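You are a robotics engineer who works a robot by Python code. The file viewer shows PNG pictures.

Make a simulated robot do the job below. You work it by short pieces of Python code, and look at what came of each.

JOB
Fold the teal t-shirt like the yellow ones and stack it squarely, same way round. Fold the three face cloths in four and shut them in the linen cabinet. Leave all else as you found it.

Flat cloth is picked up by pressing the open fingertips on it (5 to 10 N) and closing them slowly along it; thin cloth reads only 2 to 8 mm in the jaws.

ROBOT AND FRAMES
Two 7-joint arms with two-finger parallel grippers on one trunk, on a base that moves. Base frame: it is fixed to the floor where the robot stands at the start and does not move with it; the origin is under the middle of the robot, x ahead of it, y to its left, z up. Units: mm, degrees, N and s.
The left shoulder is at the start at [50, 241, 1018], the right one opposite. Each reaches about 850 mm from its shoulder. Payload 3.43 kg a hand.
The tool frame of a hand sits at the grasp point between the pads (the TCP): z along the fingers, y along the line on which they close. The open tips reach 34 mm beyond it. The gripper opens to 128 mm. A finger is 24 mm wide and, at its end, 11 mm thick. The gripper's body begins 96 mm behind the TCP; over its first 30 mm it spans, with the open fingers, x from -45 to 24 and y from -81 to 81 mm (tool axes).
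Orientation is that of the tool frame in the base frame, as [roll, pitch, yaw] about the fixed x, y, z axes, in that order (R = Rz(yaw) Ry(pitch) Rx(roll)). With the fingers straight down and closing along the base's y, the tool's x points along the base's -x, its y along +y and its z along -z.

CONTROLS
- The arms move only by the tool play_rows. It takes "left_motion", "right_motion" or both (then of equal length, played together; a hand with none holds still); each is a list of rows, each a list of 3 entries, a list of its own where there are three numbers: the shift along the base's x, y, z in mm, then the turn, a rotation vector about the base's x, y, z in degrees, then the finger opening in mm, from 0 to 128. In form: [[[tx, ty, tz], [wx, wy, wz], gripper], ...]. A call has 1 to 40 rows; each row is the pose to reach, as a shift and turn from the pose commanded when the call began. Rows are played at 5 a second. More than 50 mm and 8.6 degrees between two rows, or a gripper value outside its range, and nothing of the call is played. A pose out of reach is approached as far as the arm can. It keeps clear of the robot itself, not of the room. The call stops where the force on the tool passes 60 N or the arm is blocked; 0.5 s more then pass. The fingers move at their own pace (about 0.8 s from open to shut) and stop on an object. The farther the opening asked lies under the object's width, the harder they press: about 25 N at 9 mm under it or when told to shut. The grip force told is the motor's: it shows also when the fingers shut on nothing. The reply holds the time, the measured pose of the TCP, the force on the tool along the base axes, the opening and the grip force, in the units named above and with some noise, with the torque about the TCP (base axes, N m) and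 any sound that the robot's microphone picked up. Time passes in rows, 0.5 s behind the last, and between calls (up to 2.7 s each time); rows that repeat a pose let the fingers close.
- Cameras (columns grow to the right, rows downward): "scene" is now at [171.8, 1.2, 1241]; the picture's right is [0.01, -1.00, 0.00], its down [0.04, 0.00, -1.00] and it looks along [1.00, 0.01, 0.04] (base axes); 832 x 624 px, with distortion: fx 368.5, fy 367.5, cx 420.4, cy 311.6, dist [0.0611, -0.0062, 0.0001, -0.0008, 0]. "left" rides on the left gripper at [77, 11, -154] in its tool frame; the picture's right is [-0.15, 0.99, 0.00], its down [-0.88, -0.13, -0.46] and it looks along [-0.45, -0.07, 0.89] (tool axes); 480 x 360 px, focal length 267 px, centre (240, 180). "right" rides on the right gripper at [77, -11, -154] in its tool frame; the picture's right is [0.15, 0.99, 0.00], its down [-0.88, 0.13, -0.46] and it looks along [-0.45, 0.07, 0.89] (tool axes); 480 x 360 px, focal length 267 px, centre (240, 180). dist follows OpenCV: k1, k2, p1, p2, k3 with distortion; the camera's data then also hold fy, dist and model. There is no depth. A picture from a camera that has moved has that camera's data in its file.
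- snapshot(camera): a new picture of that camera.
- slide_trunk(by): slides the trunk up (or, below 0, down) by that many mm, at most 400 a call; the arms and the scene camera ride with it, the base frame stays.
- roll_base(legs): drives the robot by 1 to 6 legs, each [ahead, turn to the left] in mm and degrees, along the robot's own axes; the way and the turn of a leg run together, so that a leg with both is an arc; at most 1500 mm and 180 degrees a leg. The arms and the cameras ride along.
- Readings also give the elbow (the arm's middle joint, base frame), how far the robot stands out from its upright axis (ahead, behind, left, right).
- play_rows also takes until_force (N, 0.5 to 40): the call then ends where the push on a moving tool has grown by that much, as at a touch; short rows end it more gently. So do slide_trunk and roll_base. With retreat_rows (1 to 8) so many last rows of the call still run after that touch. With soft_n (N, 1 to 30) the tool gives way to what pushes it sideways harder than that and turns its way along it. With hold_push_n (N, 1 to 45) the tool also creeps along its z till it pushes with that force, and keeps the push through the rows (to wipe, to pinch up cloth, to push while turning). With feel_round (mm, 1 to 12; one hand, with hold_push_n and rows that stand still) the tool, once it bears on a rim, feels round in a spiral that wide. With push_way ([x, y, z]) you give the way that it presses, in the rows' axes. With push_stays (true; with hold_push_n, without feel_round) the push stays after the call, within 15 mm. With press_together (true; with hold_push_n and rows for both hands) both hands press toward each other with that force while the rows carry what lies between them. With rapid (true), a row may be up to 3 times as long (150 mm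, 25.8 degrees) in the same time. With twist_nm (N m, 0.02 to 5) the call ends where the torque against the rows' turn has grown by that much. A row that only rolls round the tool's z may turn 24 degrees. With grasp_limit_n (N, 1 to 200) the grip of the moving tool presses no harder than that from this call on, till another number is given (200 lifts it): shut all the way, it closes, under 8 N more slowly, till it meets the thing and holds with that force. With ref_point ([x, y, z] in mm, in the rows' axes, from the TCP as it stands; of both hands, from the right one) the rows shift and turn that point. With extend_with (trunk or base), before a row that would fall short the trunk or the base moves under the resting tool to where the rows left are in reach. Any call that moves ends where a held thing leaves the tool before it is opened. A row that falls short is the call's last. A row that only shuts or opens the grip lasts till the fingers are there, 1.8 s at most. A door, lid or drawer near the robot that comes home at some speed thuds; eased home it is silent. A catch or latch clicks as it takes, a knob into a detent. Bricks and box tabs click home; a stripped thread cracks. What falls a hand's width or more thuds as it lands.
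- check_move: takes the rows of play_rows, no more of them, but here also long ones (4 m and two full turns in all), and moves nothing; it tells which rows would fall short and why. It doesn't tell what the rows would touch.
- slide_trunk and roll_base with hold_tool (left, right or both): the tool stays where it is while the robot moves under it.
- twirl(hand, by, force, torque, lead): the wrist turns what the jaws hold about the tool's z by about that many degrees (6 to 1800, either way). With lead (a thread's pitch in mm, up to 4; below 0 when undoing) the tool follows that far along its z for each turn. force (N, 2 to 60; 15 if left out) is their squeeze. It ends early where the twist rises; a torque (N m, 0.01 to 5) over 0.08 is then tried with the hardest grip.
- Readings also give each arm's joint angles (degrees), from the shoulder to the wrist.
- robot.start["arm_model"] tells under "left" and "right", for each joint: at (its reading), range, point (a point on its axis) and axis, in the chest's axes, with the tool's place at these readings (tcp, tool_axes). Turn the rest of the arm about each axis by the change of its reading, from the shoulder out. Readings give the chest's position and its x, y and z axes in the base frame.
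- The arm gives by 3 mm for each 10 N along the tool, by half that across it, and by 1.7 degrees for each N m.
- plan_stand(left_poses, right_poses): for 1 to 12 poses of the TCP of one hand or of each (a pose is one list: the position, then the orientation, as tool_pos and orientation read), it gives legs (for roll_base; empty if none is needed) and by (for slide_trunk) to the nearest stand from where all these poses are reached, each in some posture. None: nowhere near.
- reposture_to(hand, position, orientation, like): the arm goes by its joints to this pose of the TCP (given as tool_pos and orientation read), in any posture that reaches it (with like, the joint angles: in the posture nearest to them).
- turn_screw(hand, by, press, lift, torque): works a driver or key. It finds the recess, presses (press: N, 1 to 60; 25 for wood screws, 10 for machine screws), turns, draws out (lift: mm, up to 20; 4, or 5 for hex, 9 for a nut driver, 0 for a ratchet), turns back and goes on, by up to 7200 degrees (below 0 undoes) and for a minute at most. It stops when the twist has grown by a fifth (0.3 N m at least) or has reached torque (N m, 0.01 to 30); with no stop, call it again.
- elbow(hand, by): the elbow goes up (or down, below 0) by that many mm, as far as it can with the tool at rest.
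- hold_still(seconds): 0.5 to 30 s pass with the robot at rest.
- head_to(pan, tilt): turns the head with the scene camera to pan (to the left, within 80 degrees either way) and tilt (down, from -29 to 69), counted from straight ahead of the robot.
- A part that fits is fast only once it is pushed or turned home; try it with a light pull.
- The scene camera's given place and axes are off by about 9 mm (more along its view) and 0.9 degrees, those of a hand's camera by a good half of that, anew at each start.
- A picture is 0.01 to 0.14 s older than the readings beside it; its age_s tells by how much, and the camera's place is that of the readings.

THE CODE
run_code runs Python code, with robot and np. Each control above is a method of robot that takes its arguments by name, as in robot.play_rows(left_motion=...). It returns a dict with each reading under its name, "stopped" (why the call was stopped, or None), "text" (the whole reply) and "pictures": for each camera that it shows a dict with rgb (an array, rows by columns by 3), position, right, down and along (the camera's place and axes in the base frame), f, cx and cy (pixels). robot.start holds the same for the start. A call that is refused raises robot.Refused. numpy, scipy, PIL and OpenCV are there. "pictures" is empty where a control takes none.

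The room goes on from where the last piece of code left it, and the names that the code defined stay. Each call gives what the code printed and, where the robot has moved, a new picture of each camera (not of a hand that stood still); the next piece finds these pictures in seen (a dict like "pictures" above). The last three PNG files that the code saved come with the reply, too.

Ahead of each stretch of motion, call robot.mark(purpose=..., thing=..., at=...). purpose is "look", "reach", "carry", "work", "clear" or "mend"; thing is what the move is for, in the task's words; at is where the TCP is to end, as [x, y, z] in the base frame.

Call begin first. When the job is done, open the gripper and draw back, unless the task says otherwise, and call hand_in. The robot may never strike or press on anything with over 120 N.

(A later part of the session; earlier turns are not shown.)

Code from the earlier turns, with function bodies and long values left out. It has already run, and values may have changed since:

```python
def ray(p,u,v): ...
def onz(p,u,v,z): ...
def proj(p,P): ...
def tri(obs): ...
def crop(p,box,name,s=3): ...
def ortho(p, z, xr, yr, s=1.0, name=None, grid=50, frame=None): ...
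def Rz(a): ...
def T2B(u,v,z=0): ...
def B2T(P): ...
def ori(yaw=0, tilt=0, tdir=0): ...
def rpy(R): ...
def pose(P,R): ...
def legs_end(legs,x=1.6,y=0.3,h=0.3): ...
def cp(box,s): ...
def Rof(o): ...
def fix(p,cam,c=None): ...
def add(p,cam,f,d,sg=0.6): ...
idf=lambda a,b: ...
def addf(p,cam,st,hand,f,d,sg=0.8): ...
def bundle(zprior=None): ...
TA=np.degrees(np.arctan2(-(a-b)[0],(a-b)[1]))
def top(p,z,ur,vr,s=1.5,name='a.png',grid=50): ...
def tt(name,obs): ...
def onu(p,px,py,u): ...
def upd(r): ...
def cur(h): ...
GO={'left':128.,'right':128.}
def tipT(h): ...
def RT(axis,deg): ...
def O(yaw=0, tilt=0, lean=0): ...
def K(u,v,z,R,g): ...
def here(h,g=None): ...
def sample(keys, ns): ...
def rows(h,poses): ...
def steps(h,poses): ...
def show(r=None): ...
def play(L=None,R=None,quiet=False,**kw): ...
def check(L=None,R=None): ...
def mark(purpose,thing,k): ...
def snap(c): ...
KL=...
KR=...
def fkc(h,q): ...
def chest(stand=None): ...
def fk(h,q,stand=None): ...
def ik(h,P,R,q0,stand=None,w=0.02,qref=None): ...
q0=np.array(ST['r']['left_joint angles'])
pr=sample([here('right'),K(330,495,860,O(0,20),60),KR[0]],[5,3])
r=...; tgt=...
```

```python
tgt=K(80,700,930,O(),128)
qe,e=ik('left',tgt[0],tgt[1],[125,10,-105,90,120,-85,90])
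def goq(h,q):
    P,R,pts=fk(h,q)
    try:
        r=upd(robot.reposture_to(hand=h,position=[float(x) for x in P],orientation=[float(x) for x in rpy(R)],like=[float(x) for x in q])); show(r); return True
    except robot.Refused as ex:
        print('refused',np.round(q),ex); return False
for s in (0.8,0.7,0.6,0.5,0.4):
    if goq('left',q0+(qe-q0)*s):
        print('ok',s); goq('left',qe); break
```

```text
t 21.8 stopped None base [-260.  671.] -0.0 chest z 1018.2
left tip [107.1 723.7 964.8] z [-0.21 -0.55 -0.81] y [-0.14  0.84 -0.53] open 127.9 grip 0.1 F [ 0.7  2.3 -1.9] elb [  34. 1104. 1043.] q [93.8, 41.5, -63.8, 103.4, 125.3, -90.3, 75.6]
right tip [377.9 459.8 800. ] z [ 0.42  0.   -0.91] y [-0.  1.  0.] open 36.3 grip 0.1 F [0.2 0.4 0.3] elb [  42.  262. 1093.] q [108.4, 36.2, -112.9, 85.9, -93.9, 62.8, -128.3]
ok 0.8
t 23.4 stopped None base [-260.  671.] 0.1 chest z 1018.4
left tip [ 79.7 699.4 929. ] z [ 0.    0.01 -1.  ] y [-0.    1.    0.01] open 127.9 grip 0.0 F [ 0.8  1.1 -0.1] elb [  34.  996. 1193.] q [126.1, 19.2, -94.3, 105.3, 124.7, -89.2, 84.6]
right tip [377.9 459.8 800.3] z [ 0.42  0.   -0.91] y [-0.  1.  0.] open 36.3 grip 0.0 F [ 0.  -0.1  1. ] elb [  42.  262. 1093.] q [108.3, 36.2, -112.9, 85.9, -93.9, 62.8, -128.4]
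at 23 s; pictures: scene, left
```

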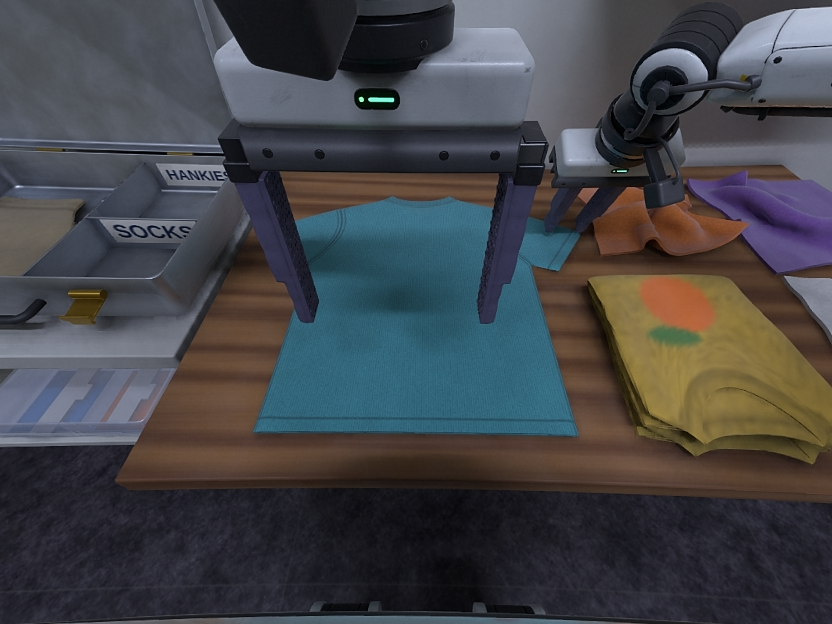

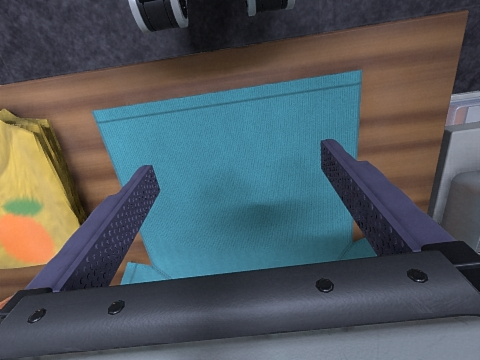

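```python
L4=fix(seen['left'],'left'); R4=snap('right')
print('hemR',B2T(onz(L4,93,112,780)),'hemL',B2T(onz(L4,361,71,780)))
print('cuff',B2T(onz(R4,198,139,780)),B2T(onz(R4,305,33,780)))
c=check(KL,[here('right')]+KR[1:])
if 'short' not in c['text']:
    mark('reach','teal t-shirt, right hem corner',KL[0])
    pl=sample([here('left'),K(62,570,835,O(),45),KL[0]],[5,3]); print(steps('left',pl))
    play(L=pl)
    top(snap('left'),780,(0,150),(470,650),4,'a.png',10)
    top(R4,780,(280,430),(380,560),4,'b.png',10)
```

```text
hemR [ 46.364 522.448 780.   ] hemL [ 46.056 851.705 780.   ]
cuff [384.994 425.413 780.   ] [293.428 483.645 780.   ]
every row is in reach
(np.float64(40.96288771073612), np.float64(0.07334217115962137))
t 25.5 stopped None base [-260.  671.] -0.0 chest z 1018.2
left tip [ 59.4 541.9 795.5] z [-0. -0. -1.] y [ 0.  1. -0.] open 31.9 grip 0.1 F [-0.6  2.5 -0.1] elb [  67.  834. 1138.] q [114.2, -11.0, -102.1, 89.9, 114.8, -74.4, 94.8]
right tip [377.9 459.9 800.1] z [ 0.42  0.   -0.91] y [-0.  1.  0.] open 36.3 grip 0.0 F [0.4 0.6 1.3] elb [  42.  262. 1093.] q [108.4, 36.2, -112.9, 85.9, -93.9, 62.8, -128.4]
left joints allow a turn about the tool's z of: [270.0, -80.0]
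at 25 s; pictures: scene, left, a.png, b.png
```

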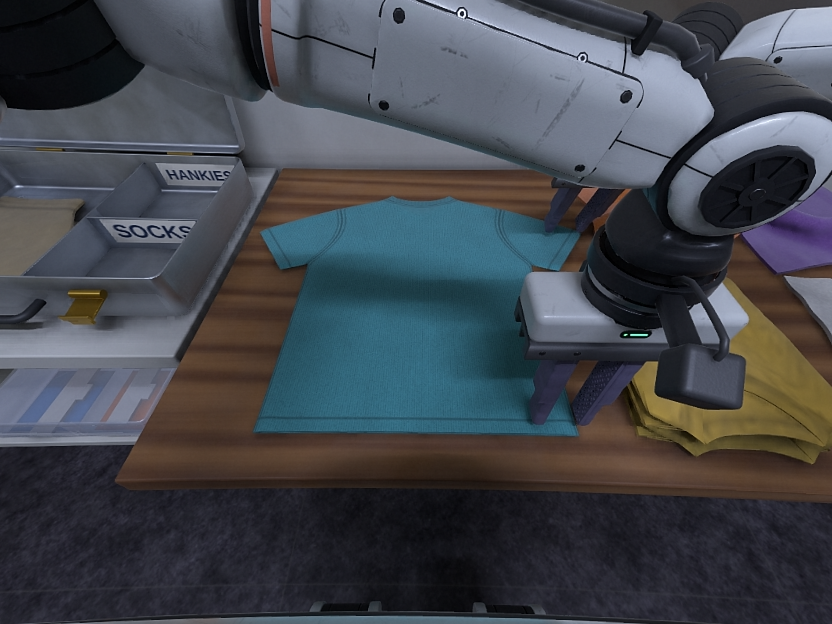

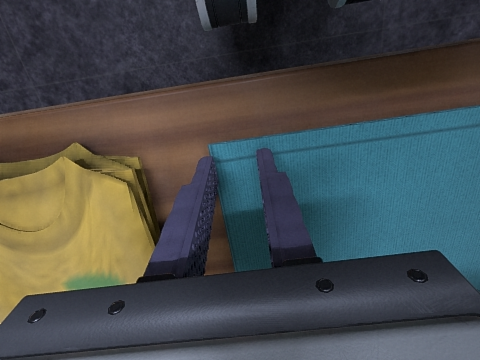

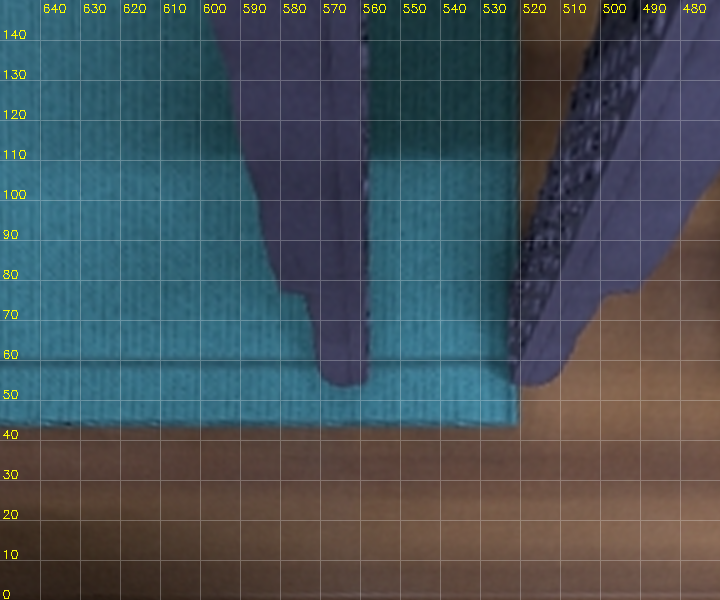

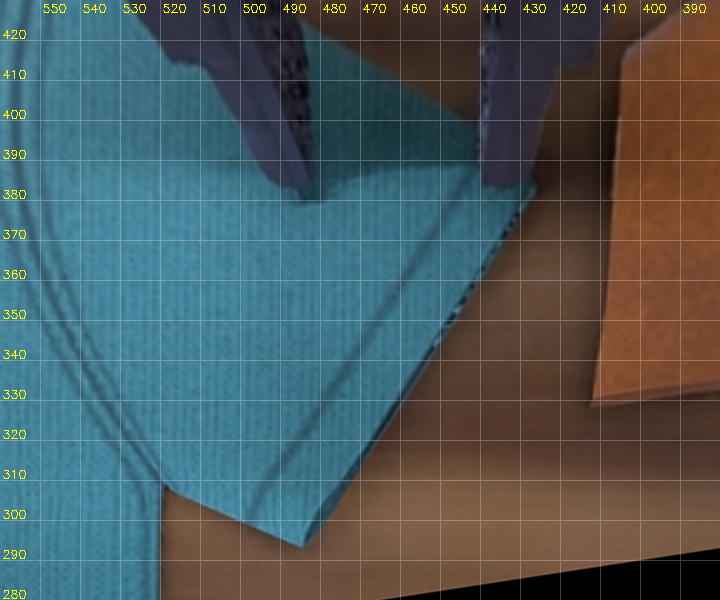

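```python
kl=K(59,544,784,O(),32); kr=K(378,461,789,O(0,25),36)
mark('reach','teal t-shirt, right hem corner and sleeve',kl)
play(L=sample([here('left'),kl],[2])+[kl]*5,R=sample([here('right'),kr],[2])+[kr]*5,hold_push_n=7,push_way=[0,0,-1])
```

```text
t 27.1 stopped None base [-260.  671.] -0.0 chest z 1018.2
left tip [ 59.3 543.4 781.7] z [-0. -0. -1.] y [ 0.  1. -0.] open 31.6 grip 0.1 F [0.1 0.6 7.2] elb [  70.  835. 1131.] q [112.8, -11.0, -103.3, 90.7, 113.3, -73.1, 95.5]
right tip [377.6 461.5 787.3] z [ 0.42  0.   -0.91] y [0. 1. 0.] open 36.3 grip 0.0 F [0.2 0.4 5.1] elb [  45.  264. 1088.] q [107.0, 35.8, -113.3, 85.8, -95.0, 61.8, -127.1]
left joints allow a turn about the tool's z of: [270.0, -80.0]
right joints allow a turn about the tool's z of: [300.0, -40.0]
at 27 s; pictures: scene, right, left
```

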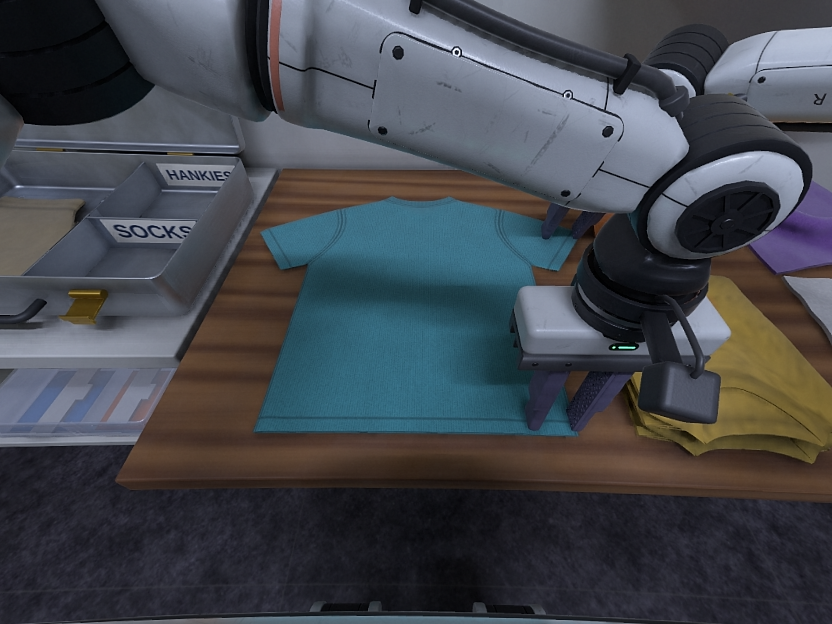

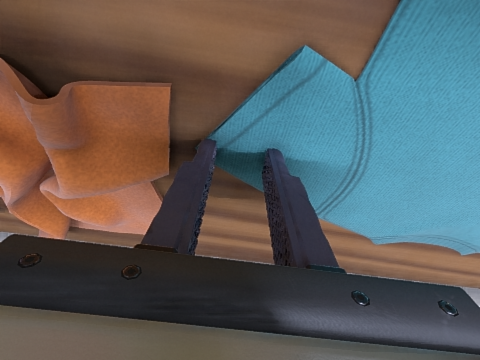

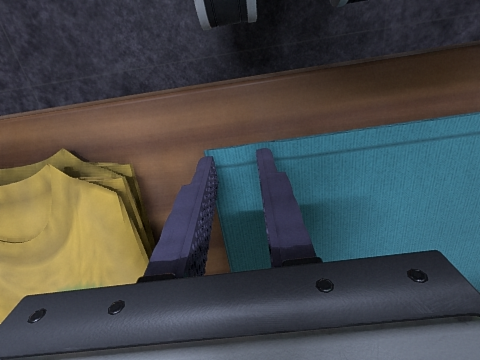

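```python
def pinch_rows(h,d,n=8,gend=5,tail=3,frac=1.0):
    # close from the present opening; shift along d (table frame) so that the finger on that side stays put
    P,R,_=cur(h); g0=GO[h]; d=Rz(TA)@np.array(d,float)
    gs=[g0-(g0)*(i+1)/n for i in range(n)]+[0]*tail
    out=[]; gp=g0
    for g in gs:
        out.append((P+d*frac*(g0-max(gp,gend))/2,R,g)); gp=g
    return out
play(L=pinch_rows('left',[0,1,0]),R=pinch_rows('right',[0,1,0]),hold_push_n=7,push_way=[0,0,-1])
```

```text
t 30.1 stopped None base [-260.  671.] -0.0 chest z 1018.3
left tip [ 58.8 556.6 781.8] z [-0.   -0.01 -1.  ] y [ 0.    1.   -0.01] open 4.0 grip 25.0 F [ 0.7 -1.2  6.8] elb [  72.  847. 1132.] q [112.9, -8.6, -103.4, 93.7, 112.8, -72.6, 96.0]
right tip [378.1 476.3 787.1] z [ 0.43 -0.01 -0.9 ] y [ 0.  1. -0.] open 3.9 grip 5.5 F [-0.8 -3.   6.6] elb [  51.  274. 1088.] q [106.8, 33.7, -113.1, 85.6, -95.9, 62.2, -125.0]
left joints allow a turn about the tool's z of: [270.0, -80.0]
right joints allow a turn about the tool's z of: [300.0, -40.0]
at 30 s; pictures: scene, right, left
```

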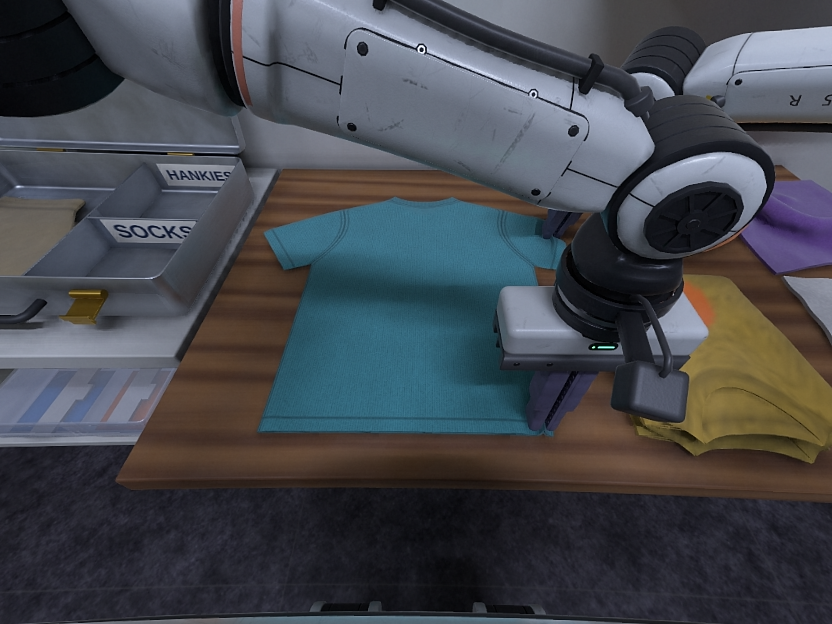

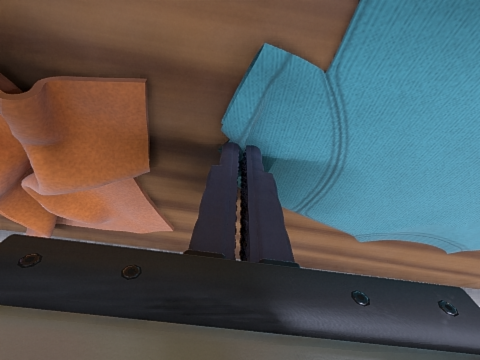

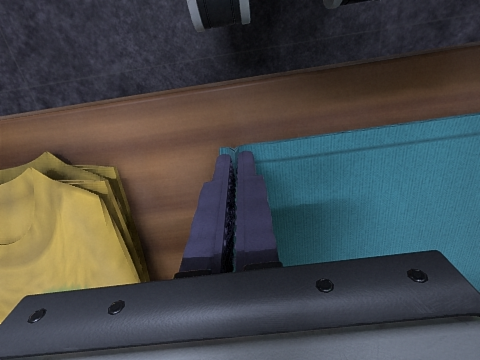

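```python
def arc(h,keys,ns): return sample([here(h)]+keys,ns)
kl=[K(59,563,797,O(0,0,7),0),K(59,578,808,O(0,0,18),0),K(59,597,812,O(0,0,30),0)]
kr=[K(378,492,825,O(0,26,0),0),K(378,540,868,O(0,28,3),0),K(378,605,880,O(0,30,6),0)]
mark('work','fold the right side of the teal t-shirt',kr[-1])
play(L=arc('left',kl,[3,3,3]),R=arc('right',kr,[3,3,3]))
```

```text
t 32.4 stopped None base [-260.  671.] -0.0 chest z 1019.0
left tip [ 59.  598.7 807.7] z [ 0.   -0.5  -0.87] y [ 0.    0.87 -0.5 ] open 4.0 grip 24.9 F [-2.7  0.5 -0.4] elb [  67. 1027. 1107.] q [108.6, 25.3, -103.1, 124.0, 97.4, -46.9, 97.1]
right tip [377.1 605.2 875.7] z [ 0.49 -0.09 -0.87] y [ 0.   1.  -0.1] open 3.8 grip 5.3 F [ 0.6 -0.7  0.4] elb [  75.  381. 1134.] q [113.2, 12.6, -108.1, 76.6, -93.8, 74.2, -116.6]
left joints allow a turn about the tool's z of: [270.0, -120.0]
right joints allow a turn about the tool's z of: [290.0, -50.0]
at 32 s; pictures: scene, right, left
```

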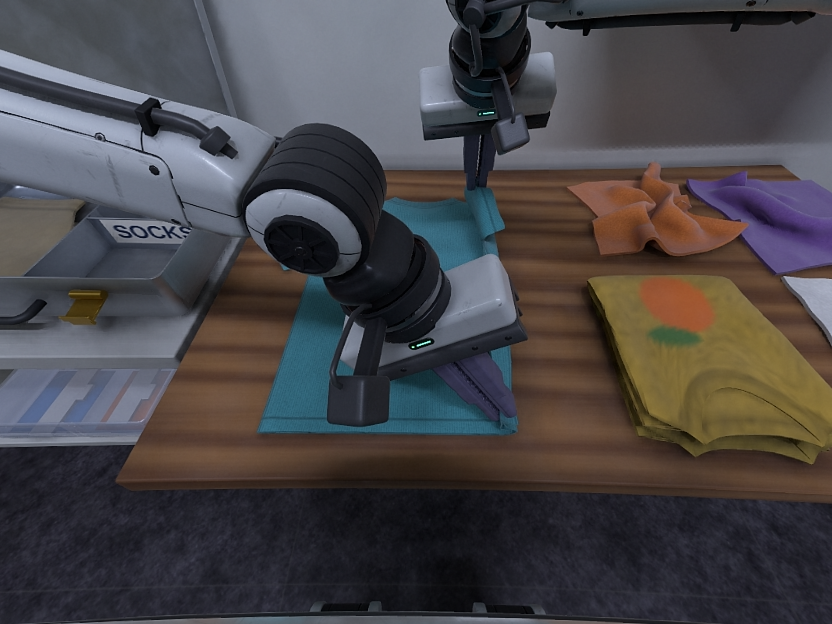

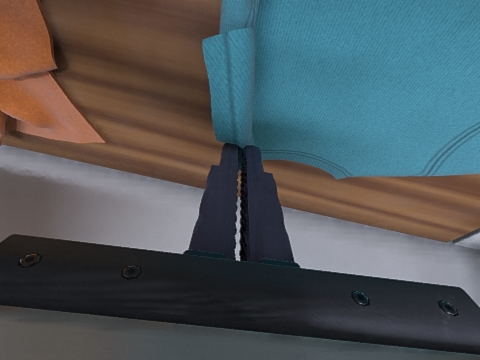

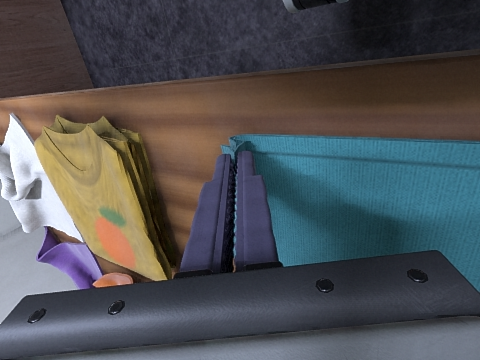

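```python
crop(seen['scene'],(430,150,590,450),'a.png',4)
crop(seen['left'],(170,100,330,220),'b.png',6)
crop(seen['right'],(170,0,370,200),'c.png',4)
```

```text
at 32 s; pictures: a.png, b.png, c.png
```

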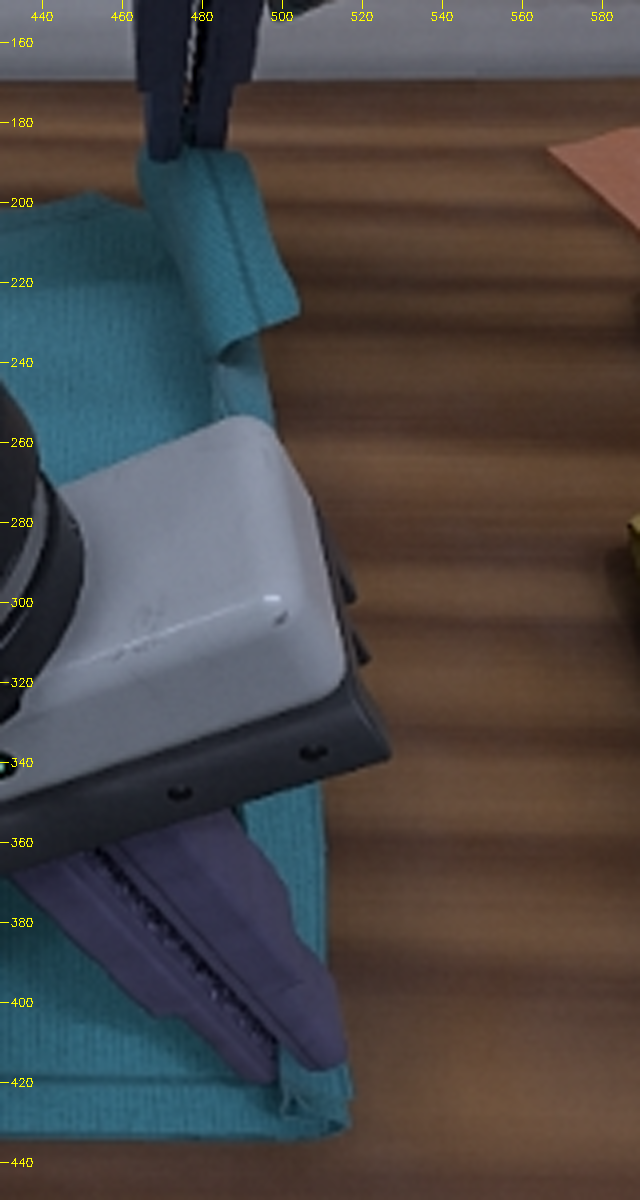

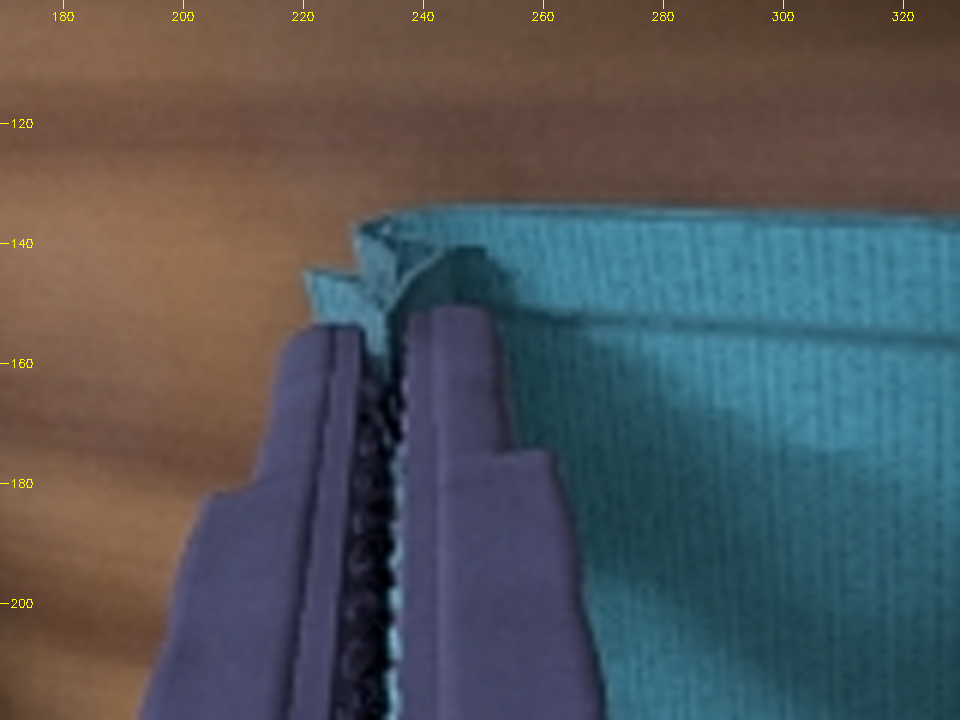

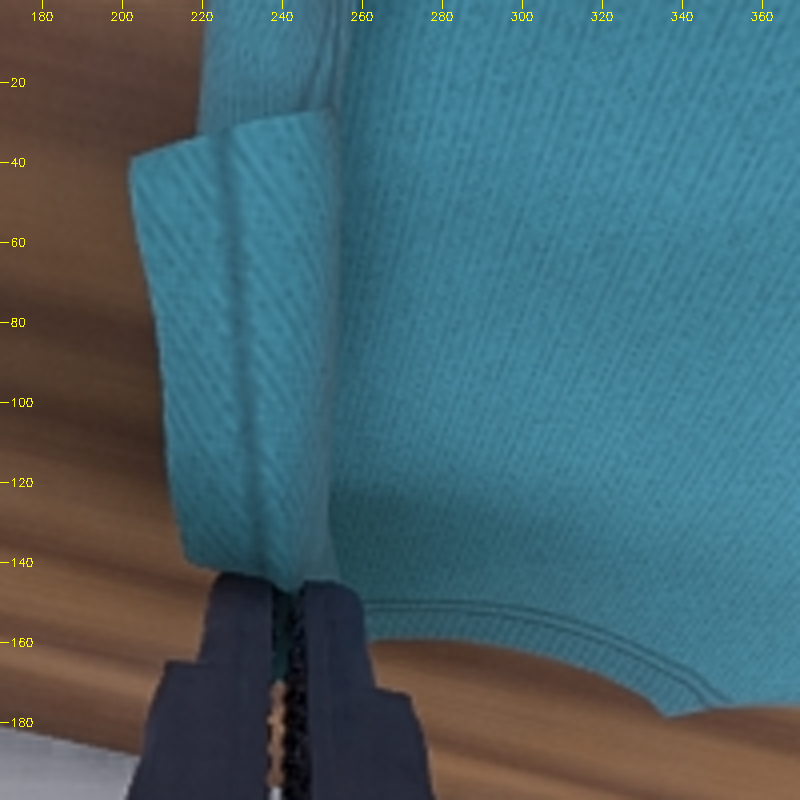

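```python
kl=[K(59,615,806,O(0,0,42),0),K(59,630,797,O(0,0,50),0)]
kr=[K(378,672,848,O(0,34,12),0),K(378,706,803,O(0,38,20),0)]
pl,pr=arc('left',kl,[3,3]),arc('right',kr,[3,3])
c=check(pl,pr)
if 'short' not in c['text']:
    mark('work','fold the right side of the teal t-shirt',kr[-1])
    play(L=pl,R=pr)
    top(snap('scene'),785,(0,520),(450,900),2,'a.png',25)
```

```text
every row is in reach
t 34.7 stopped None base [-260.  671.] -0.0 chest z 1019.1
left tip [ 59.1 629.4 797.1] z [ 0.   -0.76 -0.65] y [-0.    0.65 -0.76] open 3.9 grip 24.6 F [-2.1  0.5 -2.3] elb [  15. 1127. 1033.] q [94.9, 47.2, -106.1, 132.5, 91.3, -29.1, 80.7]
right tip [378.4 706.1 803.5] z [ 0.62 -0.27 -0.74] y [-0.    0.94 -0.35] open 3.8 grip 4.9 F [ 0.2 -0.4  0.9] elb [  80.  521. 1087.] q [105.1, -13.9, -117.3, 61.0, -104.9, 76.6, -108.3]
left joints allow a turn about the tool's z of: [250.0, -150.0]
right joints allow a turn about the tool's z of: [290.0, -60.0]
at 35 s; pictures: scene, right, left, a.png
```

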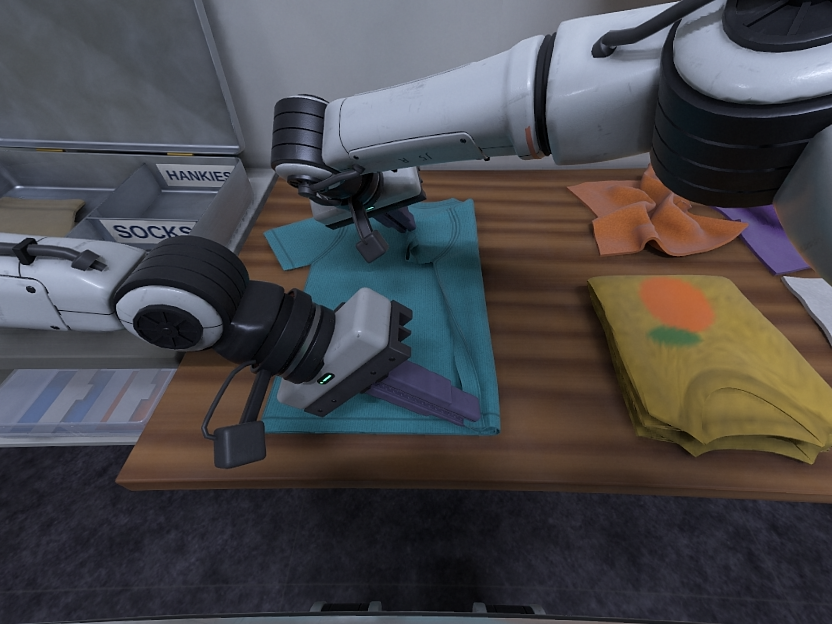

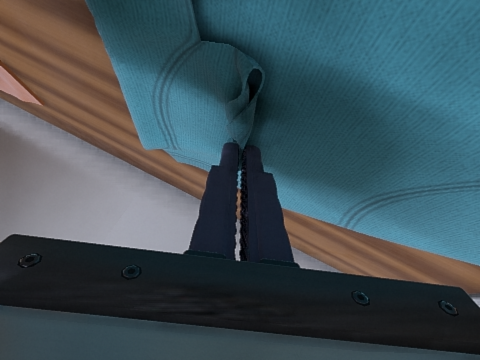

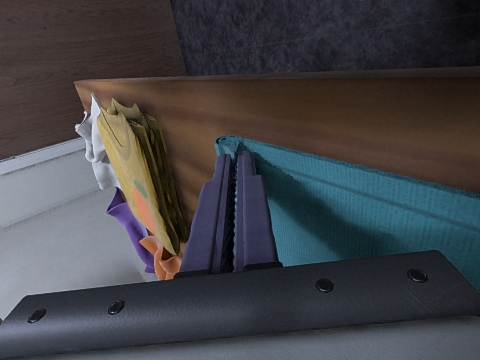

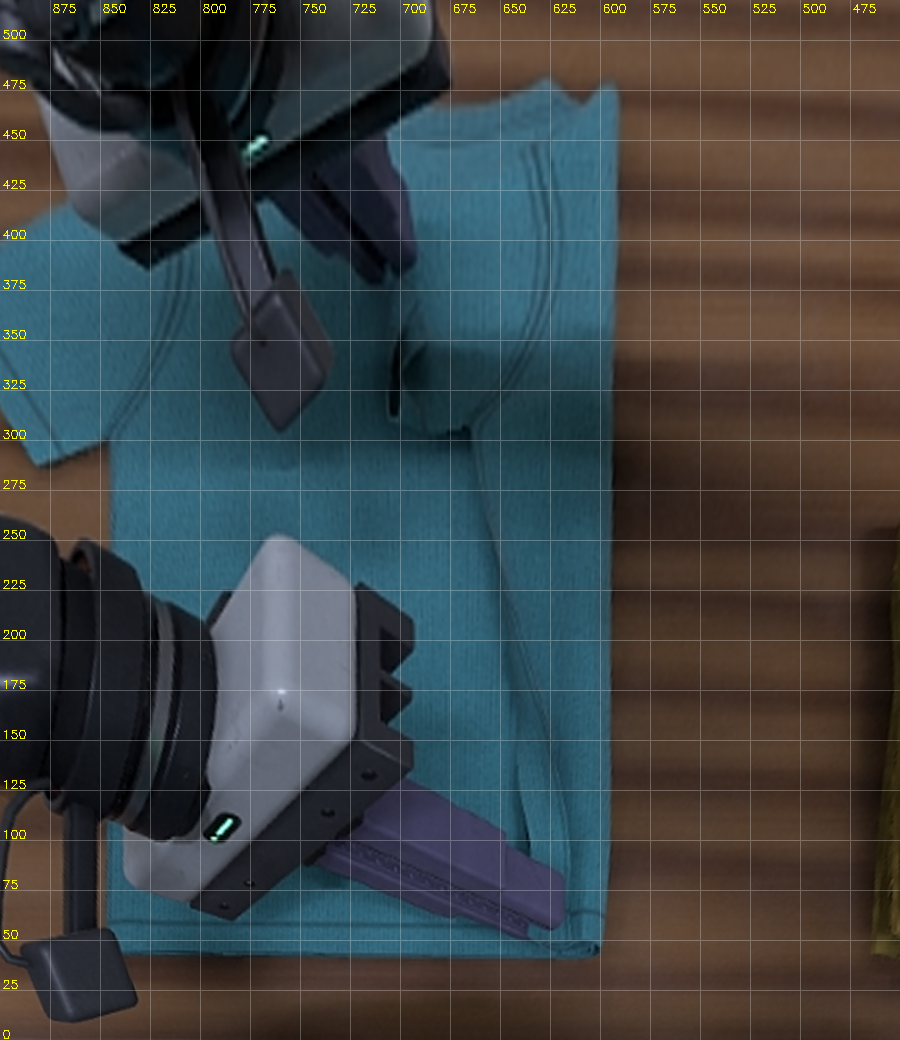

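```python
kl=[K(59,628,804,O(0,0,50),18),K(59,655,812,O(0,0,48),28),K(70,720,850,O(0,0,35),32),K(130,820,890,O(0,8,15),36)]
kr=[K(378,708,806,O(0,38,20),20),K(378,745,812,O(0,38,15),26),K(365,765,845,O(0,35,5),32),K(320,740,900,O(0,28,0),32)]
pl,pr=arc('left',kl,[3,3,3,4]),arc('right',kr,[3,3,3,4]); print(steps('left',pl),steps('right',pr))
c=check(pl,pr)
if 'short' not in c['text']:
    mark('clear','teal t-shirt',kr[-1])
    play(L=pl,R=pr)
    top(snap('scene'),783,(0,520),(520,970),2,'a.png',25)
```

```text
(np.float64(31.836098080138843), np.float64(5.381383511379755)) (np.float64(23.997041736156472), np.float64(3.4797372353489857))
every row is in reach
t 38.3 stopped None base [-260.  671.] 0.1 chest z 1019.0
left tip [130.1 820.1 890.4] z [ 0.14 -0.26 -0.96] y [-0.    0.97 -0.26] open 34.8 grip 0.1 F [-1.3  0.5  0.5] elb [ -41. 1156. 1114.] q [120.4, 55.2, -98.3, 122.2, 112.1, -78.3, 68.0]
right tip [320.  740.1 899.8] z [ 0.47  0.   -0.88] y [0. 1. 0.] open 31.6 grip 0.0 F [0.2 0.3 0.3] elb [  93.  462. 1084.] q [101.6, -2.1, -83.0, 70.5, -108.0, 91.4, -108.4]
left joints allow a turn about the tool's z of: [240.0, -110.0]
right joints allow a turn about the tool's z of: [300.0, -60.0]
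at 38 s; pictures: scene, right, left, a.png
```

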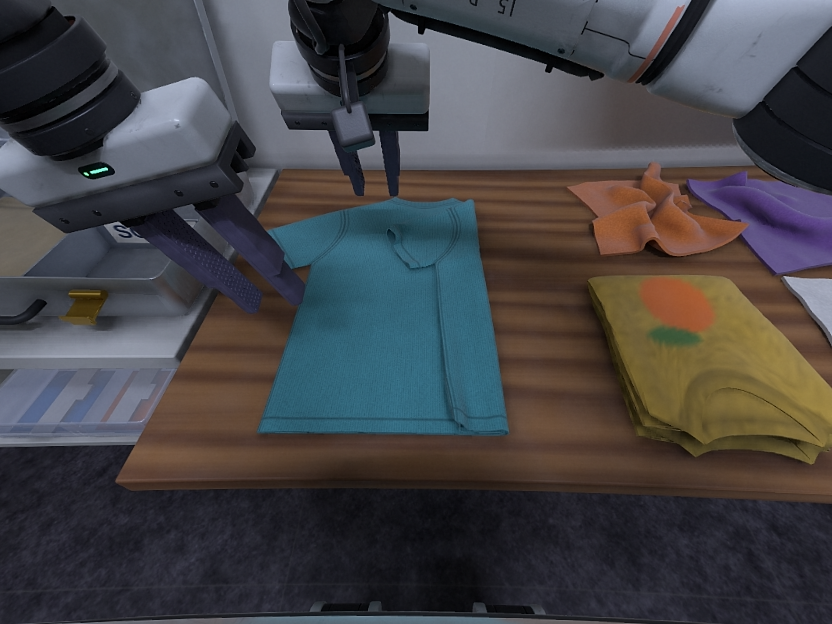

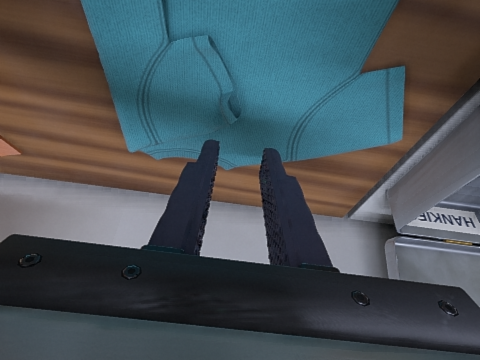

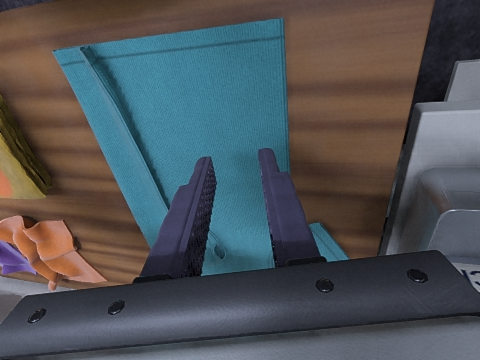

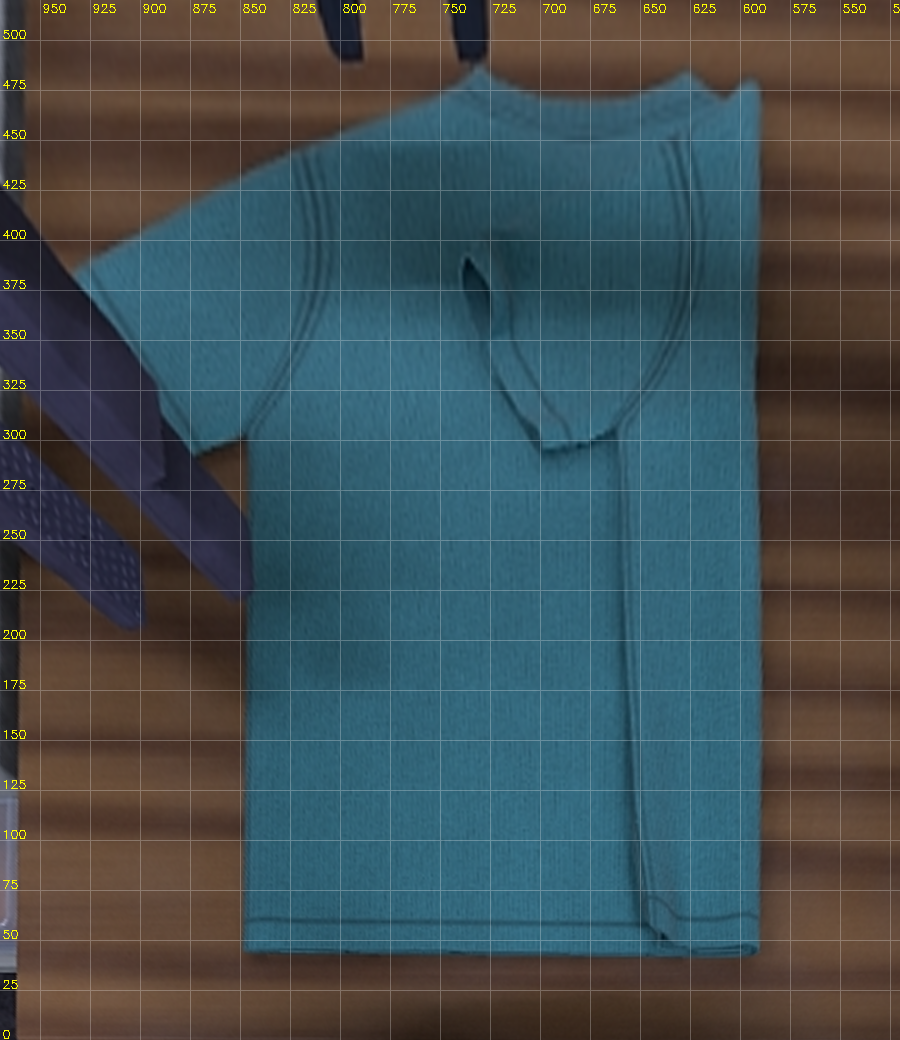

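```python
Rr=fix(seen['right'],'right'); Ll=fix(seen['left'],'left')
ct=B2T(onz(Rr,402.5,141,781)); print('cuff',ct,B2T(onz(Rr,405,66,781)),'hem',B2T(onz(Ll,283,18,781)))
kl=[K(250,900,885,O(0,18,3),36),K(350,908,840,O(0,25),36),K(377,905,798,O(0,25),36)]
kr=[K(200,690,890,O(0,15,0),32),K(85,740,850,O(0,3),32),K(59,824,794,O(),32)]
pl,pr=arc('left',kl,[4,4,4]),arc('right',kr,[4,4,4]); print(steps('left',pl),steps('right',pr))
c=check(pl+[K(377,888,787,O(0,25),36),K(378,760,876,O(0,30,-6),0),K(378,656,803,O(0,38,-20),0)],pr+[K(59,812,782,O(),32),K(59,765,808,O(0,0,-30),0),K(59,732,797,O(0,0,-50),0)])
if 'short' not in c['text']:
    mark('reach','teal t-shirt, left sleeve and hem corner',kl[-1])
    play(L=pl,R=pr)
    top(snap('right'),781,(0,150),(720,900),4,'a.png',10)
    top(snap('left'),781,(280,430),(800,980),4,'b.png',10)
```

```text
cuff [387.566 944.882 781.   ] [294.606 887.266 781.   ] hem [ 45.867 847.693 781.   ]
(np.float64(39.78505554192894), np.float64(3.9297796645467025)) (np.float64(36.9637273821897), np.float64(3.250140504396895))
every row is in reach
t 41.2 stopped None base [-260.  671.] -0.0 chest z 1019.1
left tip [376.6 905.1 797.5] z [ 0.42 -0.01 -0.91] y [ 0.  1. -0.] open 34.8 grip 0.0 F [0.  0.3 2.1] elb [  33. 1097. 1080.] q [105.7, 40.0, -109.4, 86.4, 84.1, -64.1, 48.8]
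right tip [ 58.9 824.1 793.7] z [-0.   -0.01 -1.  ] y [ 0.    1.   -0.01] open 31.6 grip 0.2 F [-0.6 -0.6 -0.2] elb [  85.  528. 1051.] q [96.0, -14.5, -87.0, 83.9, -84.3, 92.5, -81.2]
left joints allow a turn about the tool's z of: [220.0, -120.0]
right joints allow a turn about the tool's z of: [250.0, -90.0]
at 41 s; pictures: scene, right, left, a.png, b.png
```

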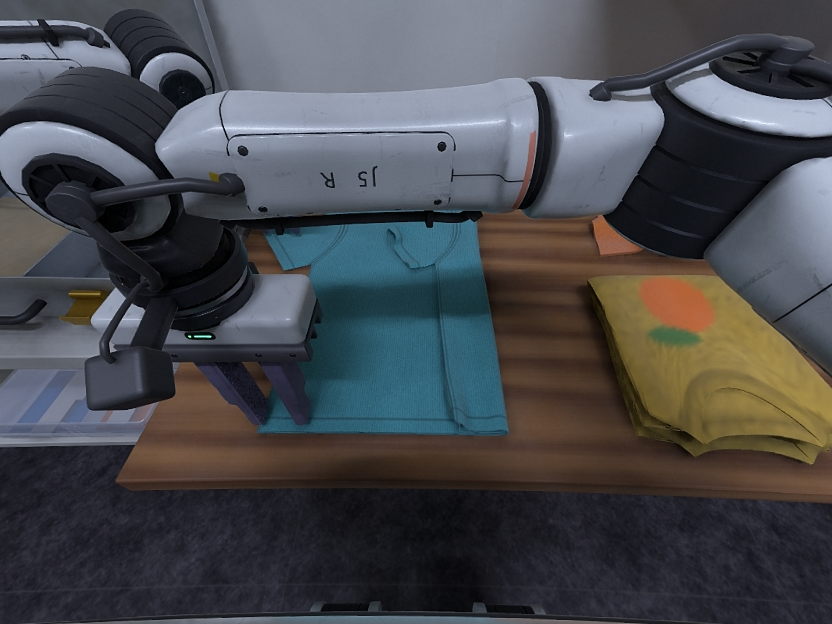

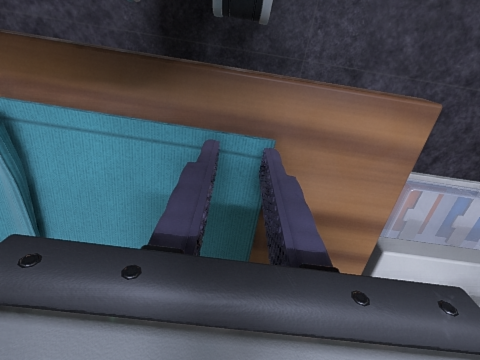

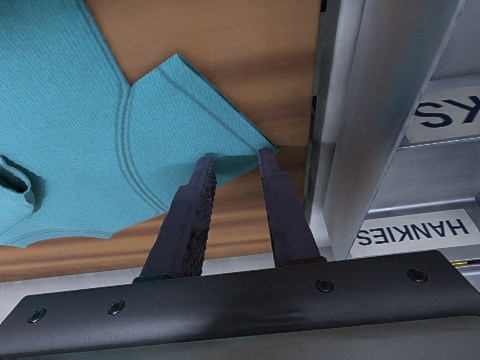

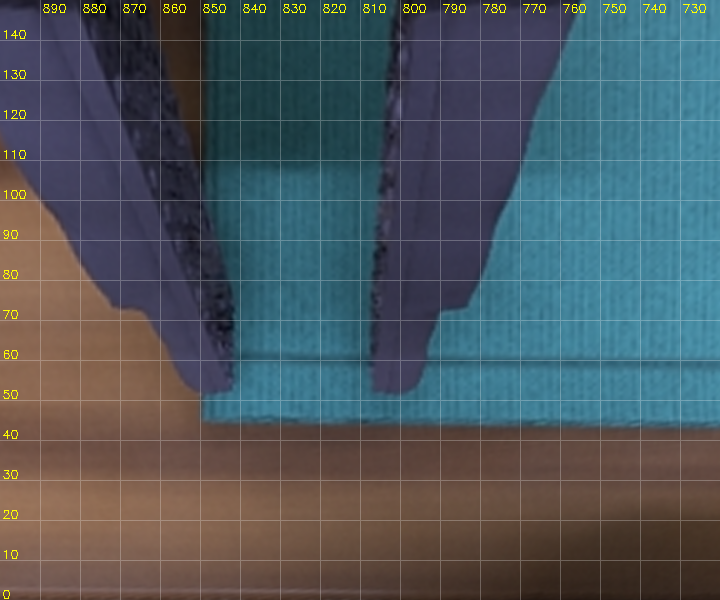

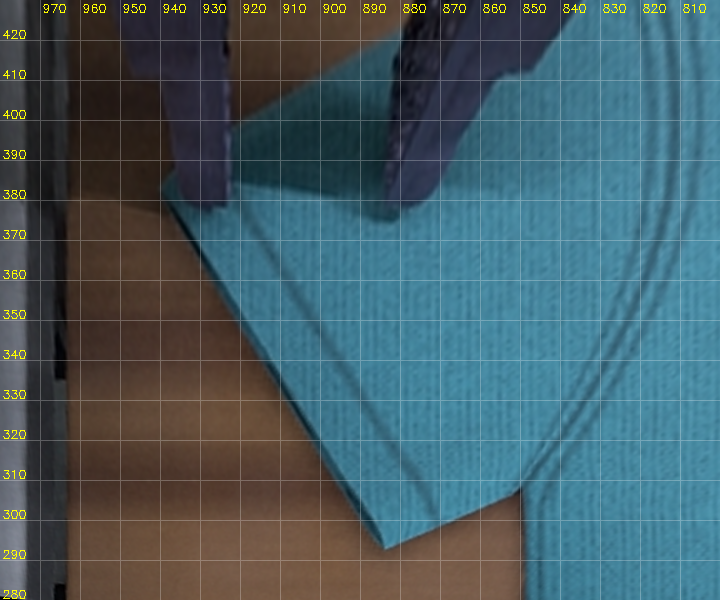

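```python
def pinch_seq(h,k,d,n=8,gend=5,tail=3,frac=1.0,pre=2,wait=4):
    P,R,g0=k; d=Rz(TA)@np.array(d,float)
    out=sample([here(h),k],[pre])+[k]*wait
    gs=[g0-(g0)*(i+1)/n for i in range(n)]+[0]*tail
    gp=g0
    for g in gs:
        out.append((P+d*frac*(g0-max(0.4*gp+0.6*g,gend))/2,R,g)); gp=g
    return out
kl=K(377,904.5,788,O(0,25),36); kr=K(59,826,783,O(),32)
mark('reach','teal t-shirt, left sleeve and hem corner',kl)
play(L=pinch_seq('left',kl,[0,-1,0]),R=pinch_seq('right',kr,[0,-1,0]),hold_push_n=7,push_way=[0,0,-1])
```

```text
t 49.7 stopped None base [-260.  671.] 0.1 chest z 1019.2
left tip [377.8 889.1 786.6] z [ 0.43  0.01 -0.9 ] y [-0.    1.    0.01] open 3.8 grip 4.0 F [0.5 3.1 7.2] elb [  42. 1087. 1076.] q [104.2, 37.6, -109.4, 86.5, 81.6, -63.7, 52.3]
right tip [ 58.4 813.6 782.4] z [-0.    0.01 -1.  ] y [-0.    1.    0.01] open 4.0 grip 25.6 F [-0.8  2.6  6.6] elb [  89.  512. 1044.] q [94.6, -11.6, -88.0, 87.8, -85.4, 90.7, -80.8]
left joints allow a turn about the tool's z of: [220.0, -120.0]
right joints allow a turn about the tool's z of: [250.0, -90.0]
at 50 s; pictures: scene, right, left
```

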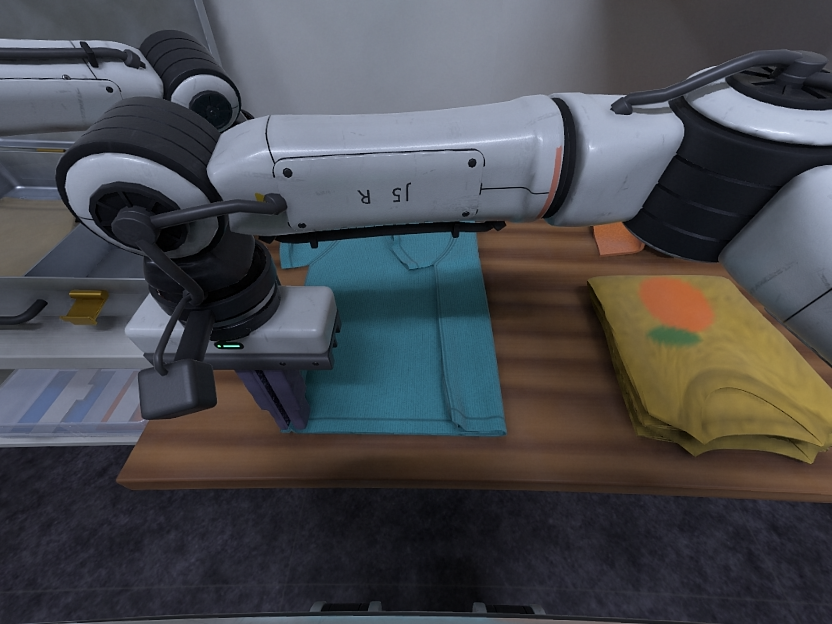

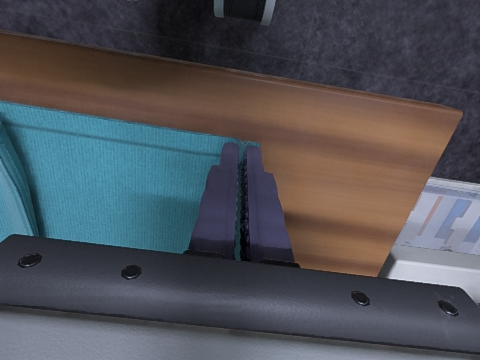

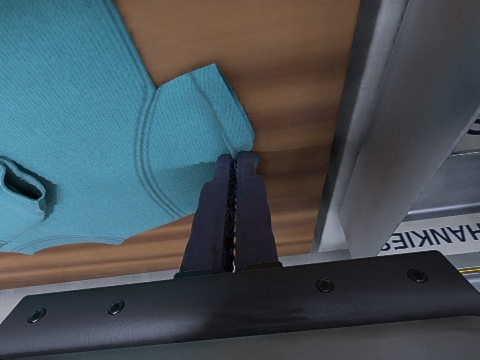

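```python
kr=[K(59,806,800,O(0,0,-7),0),K(59,788,814,O(0,0,-18),0),K(59,764,818,O(0,0,-30),0),K(59,741,812,O(0,0,-42),0),K(59,723,800,O(0,0,-50),0)]
kl=[K(378,873,828,O(0,26,0),0),K(378,823,873,O(0,28,-3),0),K(378,755,884,O(0,30,-6),0),K(378,686,854,O(0,34,-12),0),K(378,651,810,O(0,38,-20),0)]
pl,pr=arc('left',kl,[3]*5),arc('right',kr,[3]*5); print(steps('left',pl),steps('right',pr))
c=check(pl,pr)
if 'short' not in c['text']:
    mark('work','fold the left side of the teal t-shirt',kl[-1])
    play(L=pl,R=pr)
    top(snap('scene'),785,(0,520),(470,920),2,'a.png',25)
```

```text
(np.float64(28.473859328905313), np.float64(2.9809393638831527)) (np.float64(10.471720719482972), np.float64(4.0000000000000036))
every row is in reach
t 53.2 stopped None base [-260.  671.] 0.1 chest z 1018.6
left tip [377.8 650.8 806.1] z [ 0.61  0.27 -0.75] y [0.   0.94 0.34] open 3.4 grip 4.1 F [2.5 1.7 1.4] elb [  85.  838. 1087.] q [104.8, -10.6, -114.9, 63.9, 73.4, -78.0, 71.6]
right tip [ 60.2 722.2 796.9] z [ 0.    0.76 -0.65] y [0.   0.65 0.76] open 3.9 grip 24.7 F [-0.9  1.4  0.5] elb [  6. 222. 933.] q [67.1, 45.5, -76.3, 131.9, -97.5, 48.9, -98.2]
left joints allow a turn about the tool's z of: [240.0, -100.0]
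right joints allow a turn about the tool's z of: [270.0, -70.0]
at 53 s; pictures: scene, right, left, a.png
```

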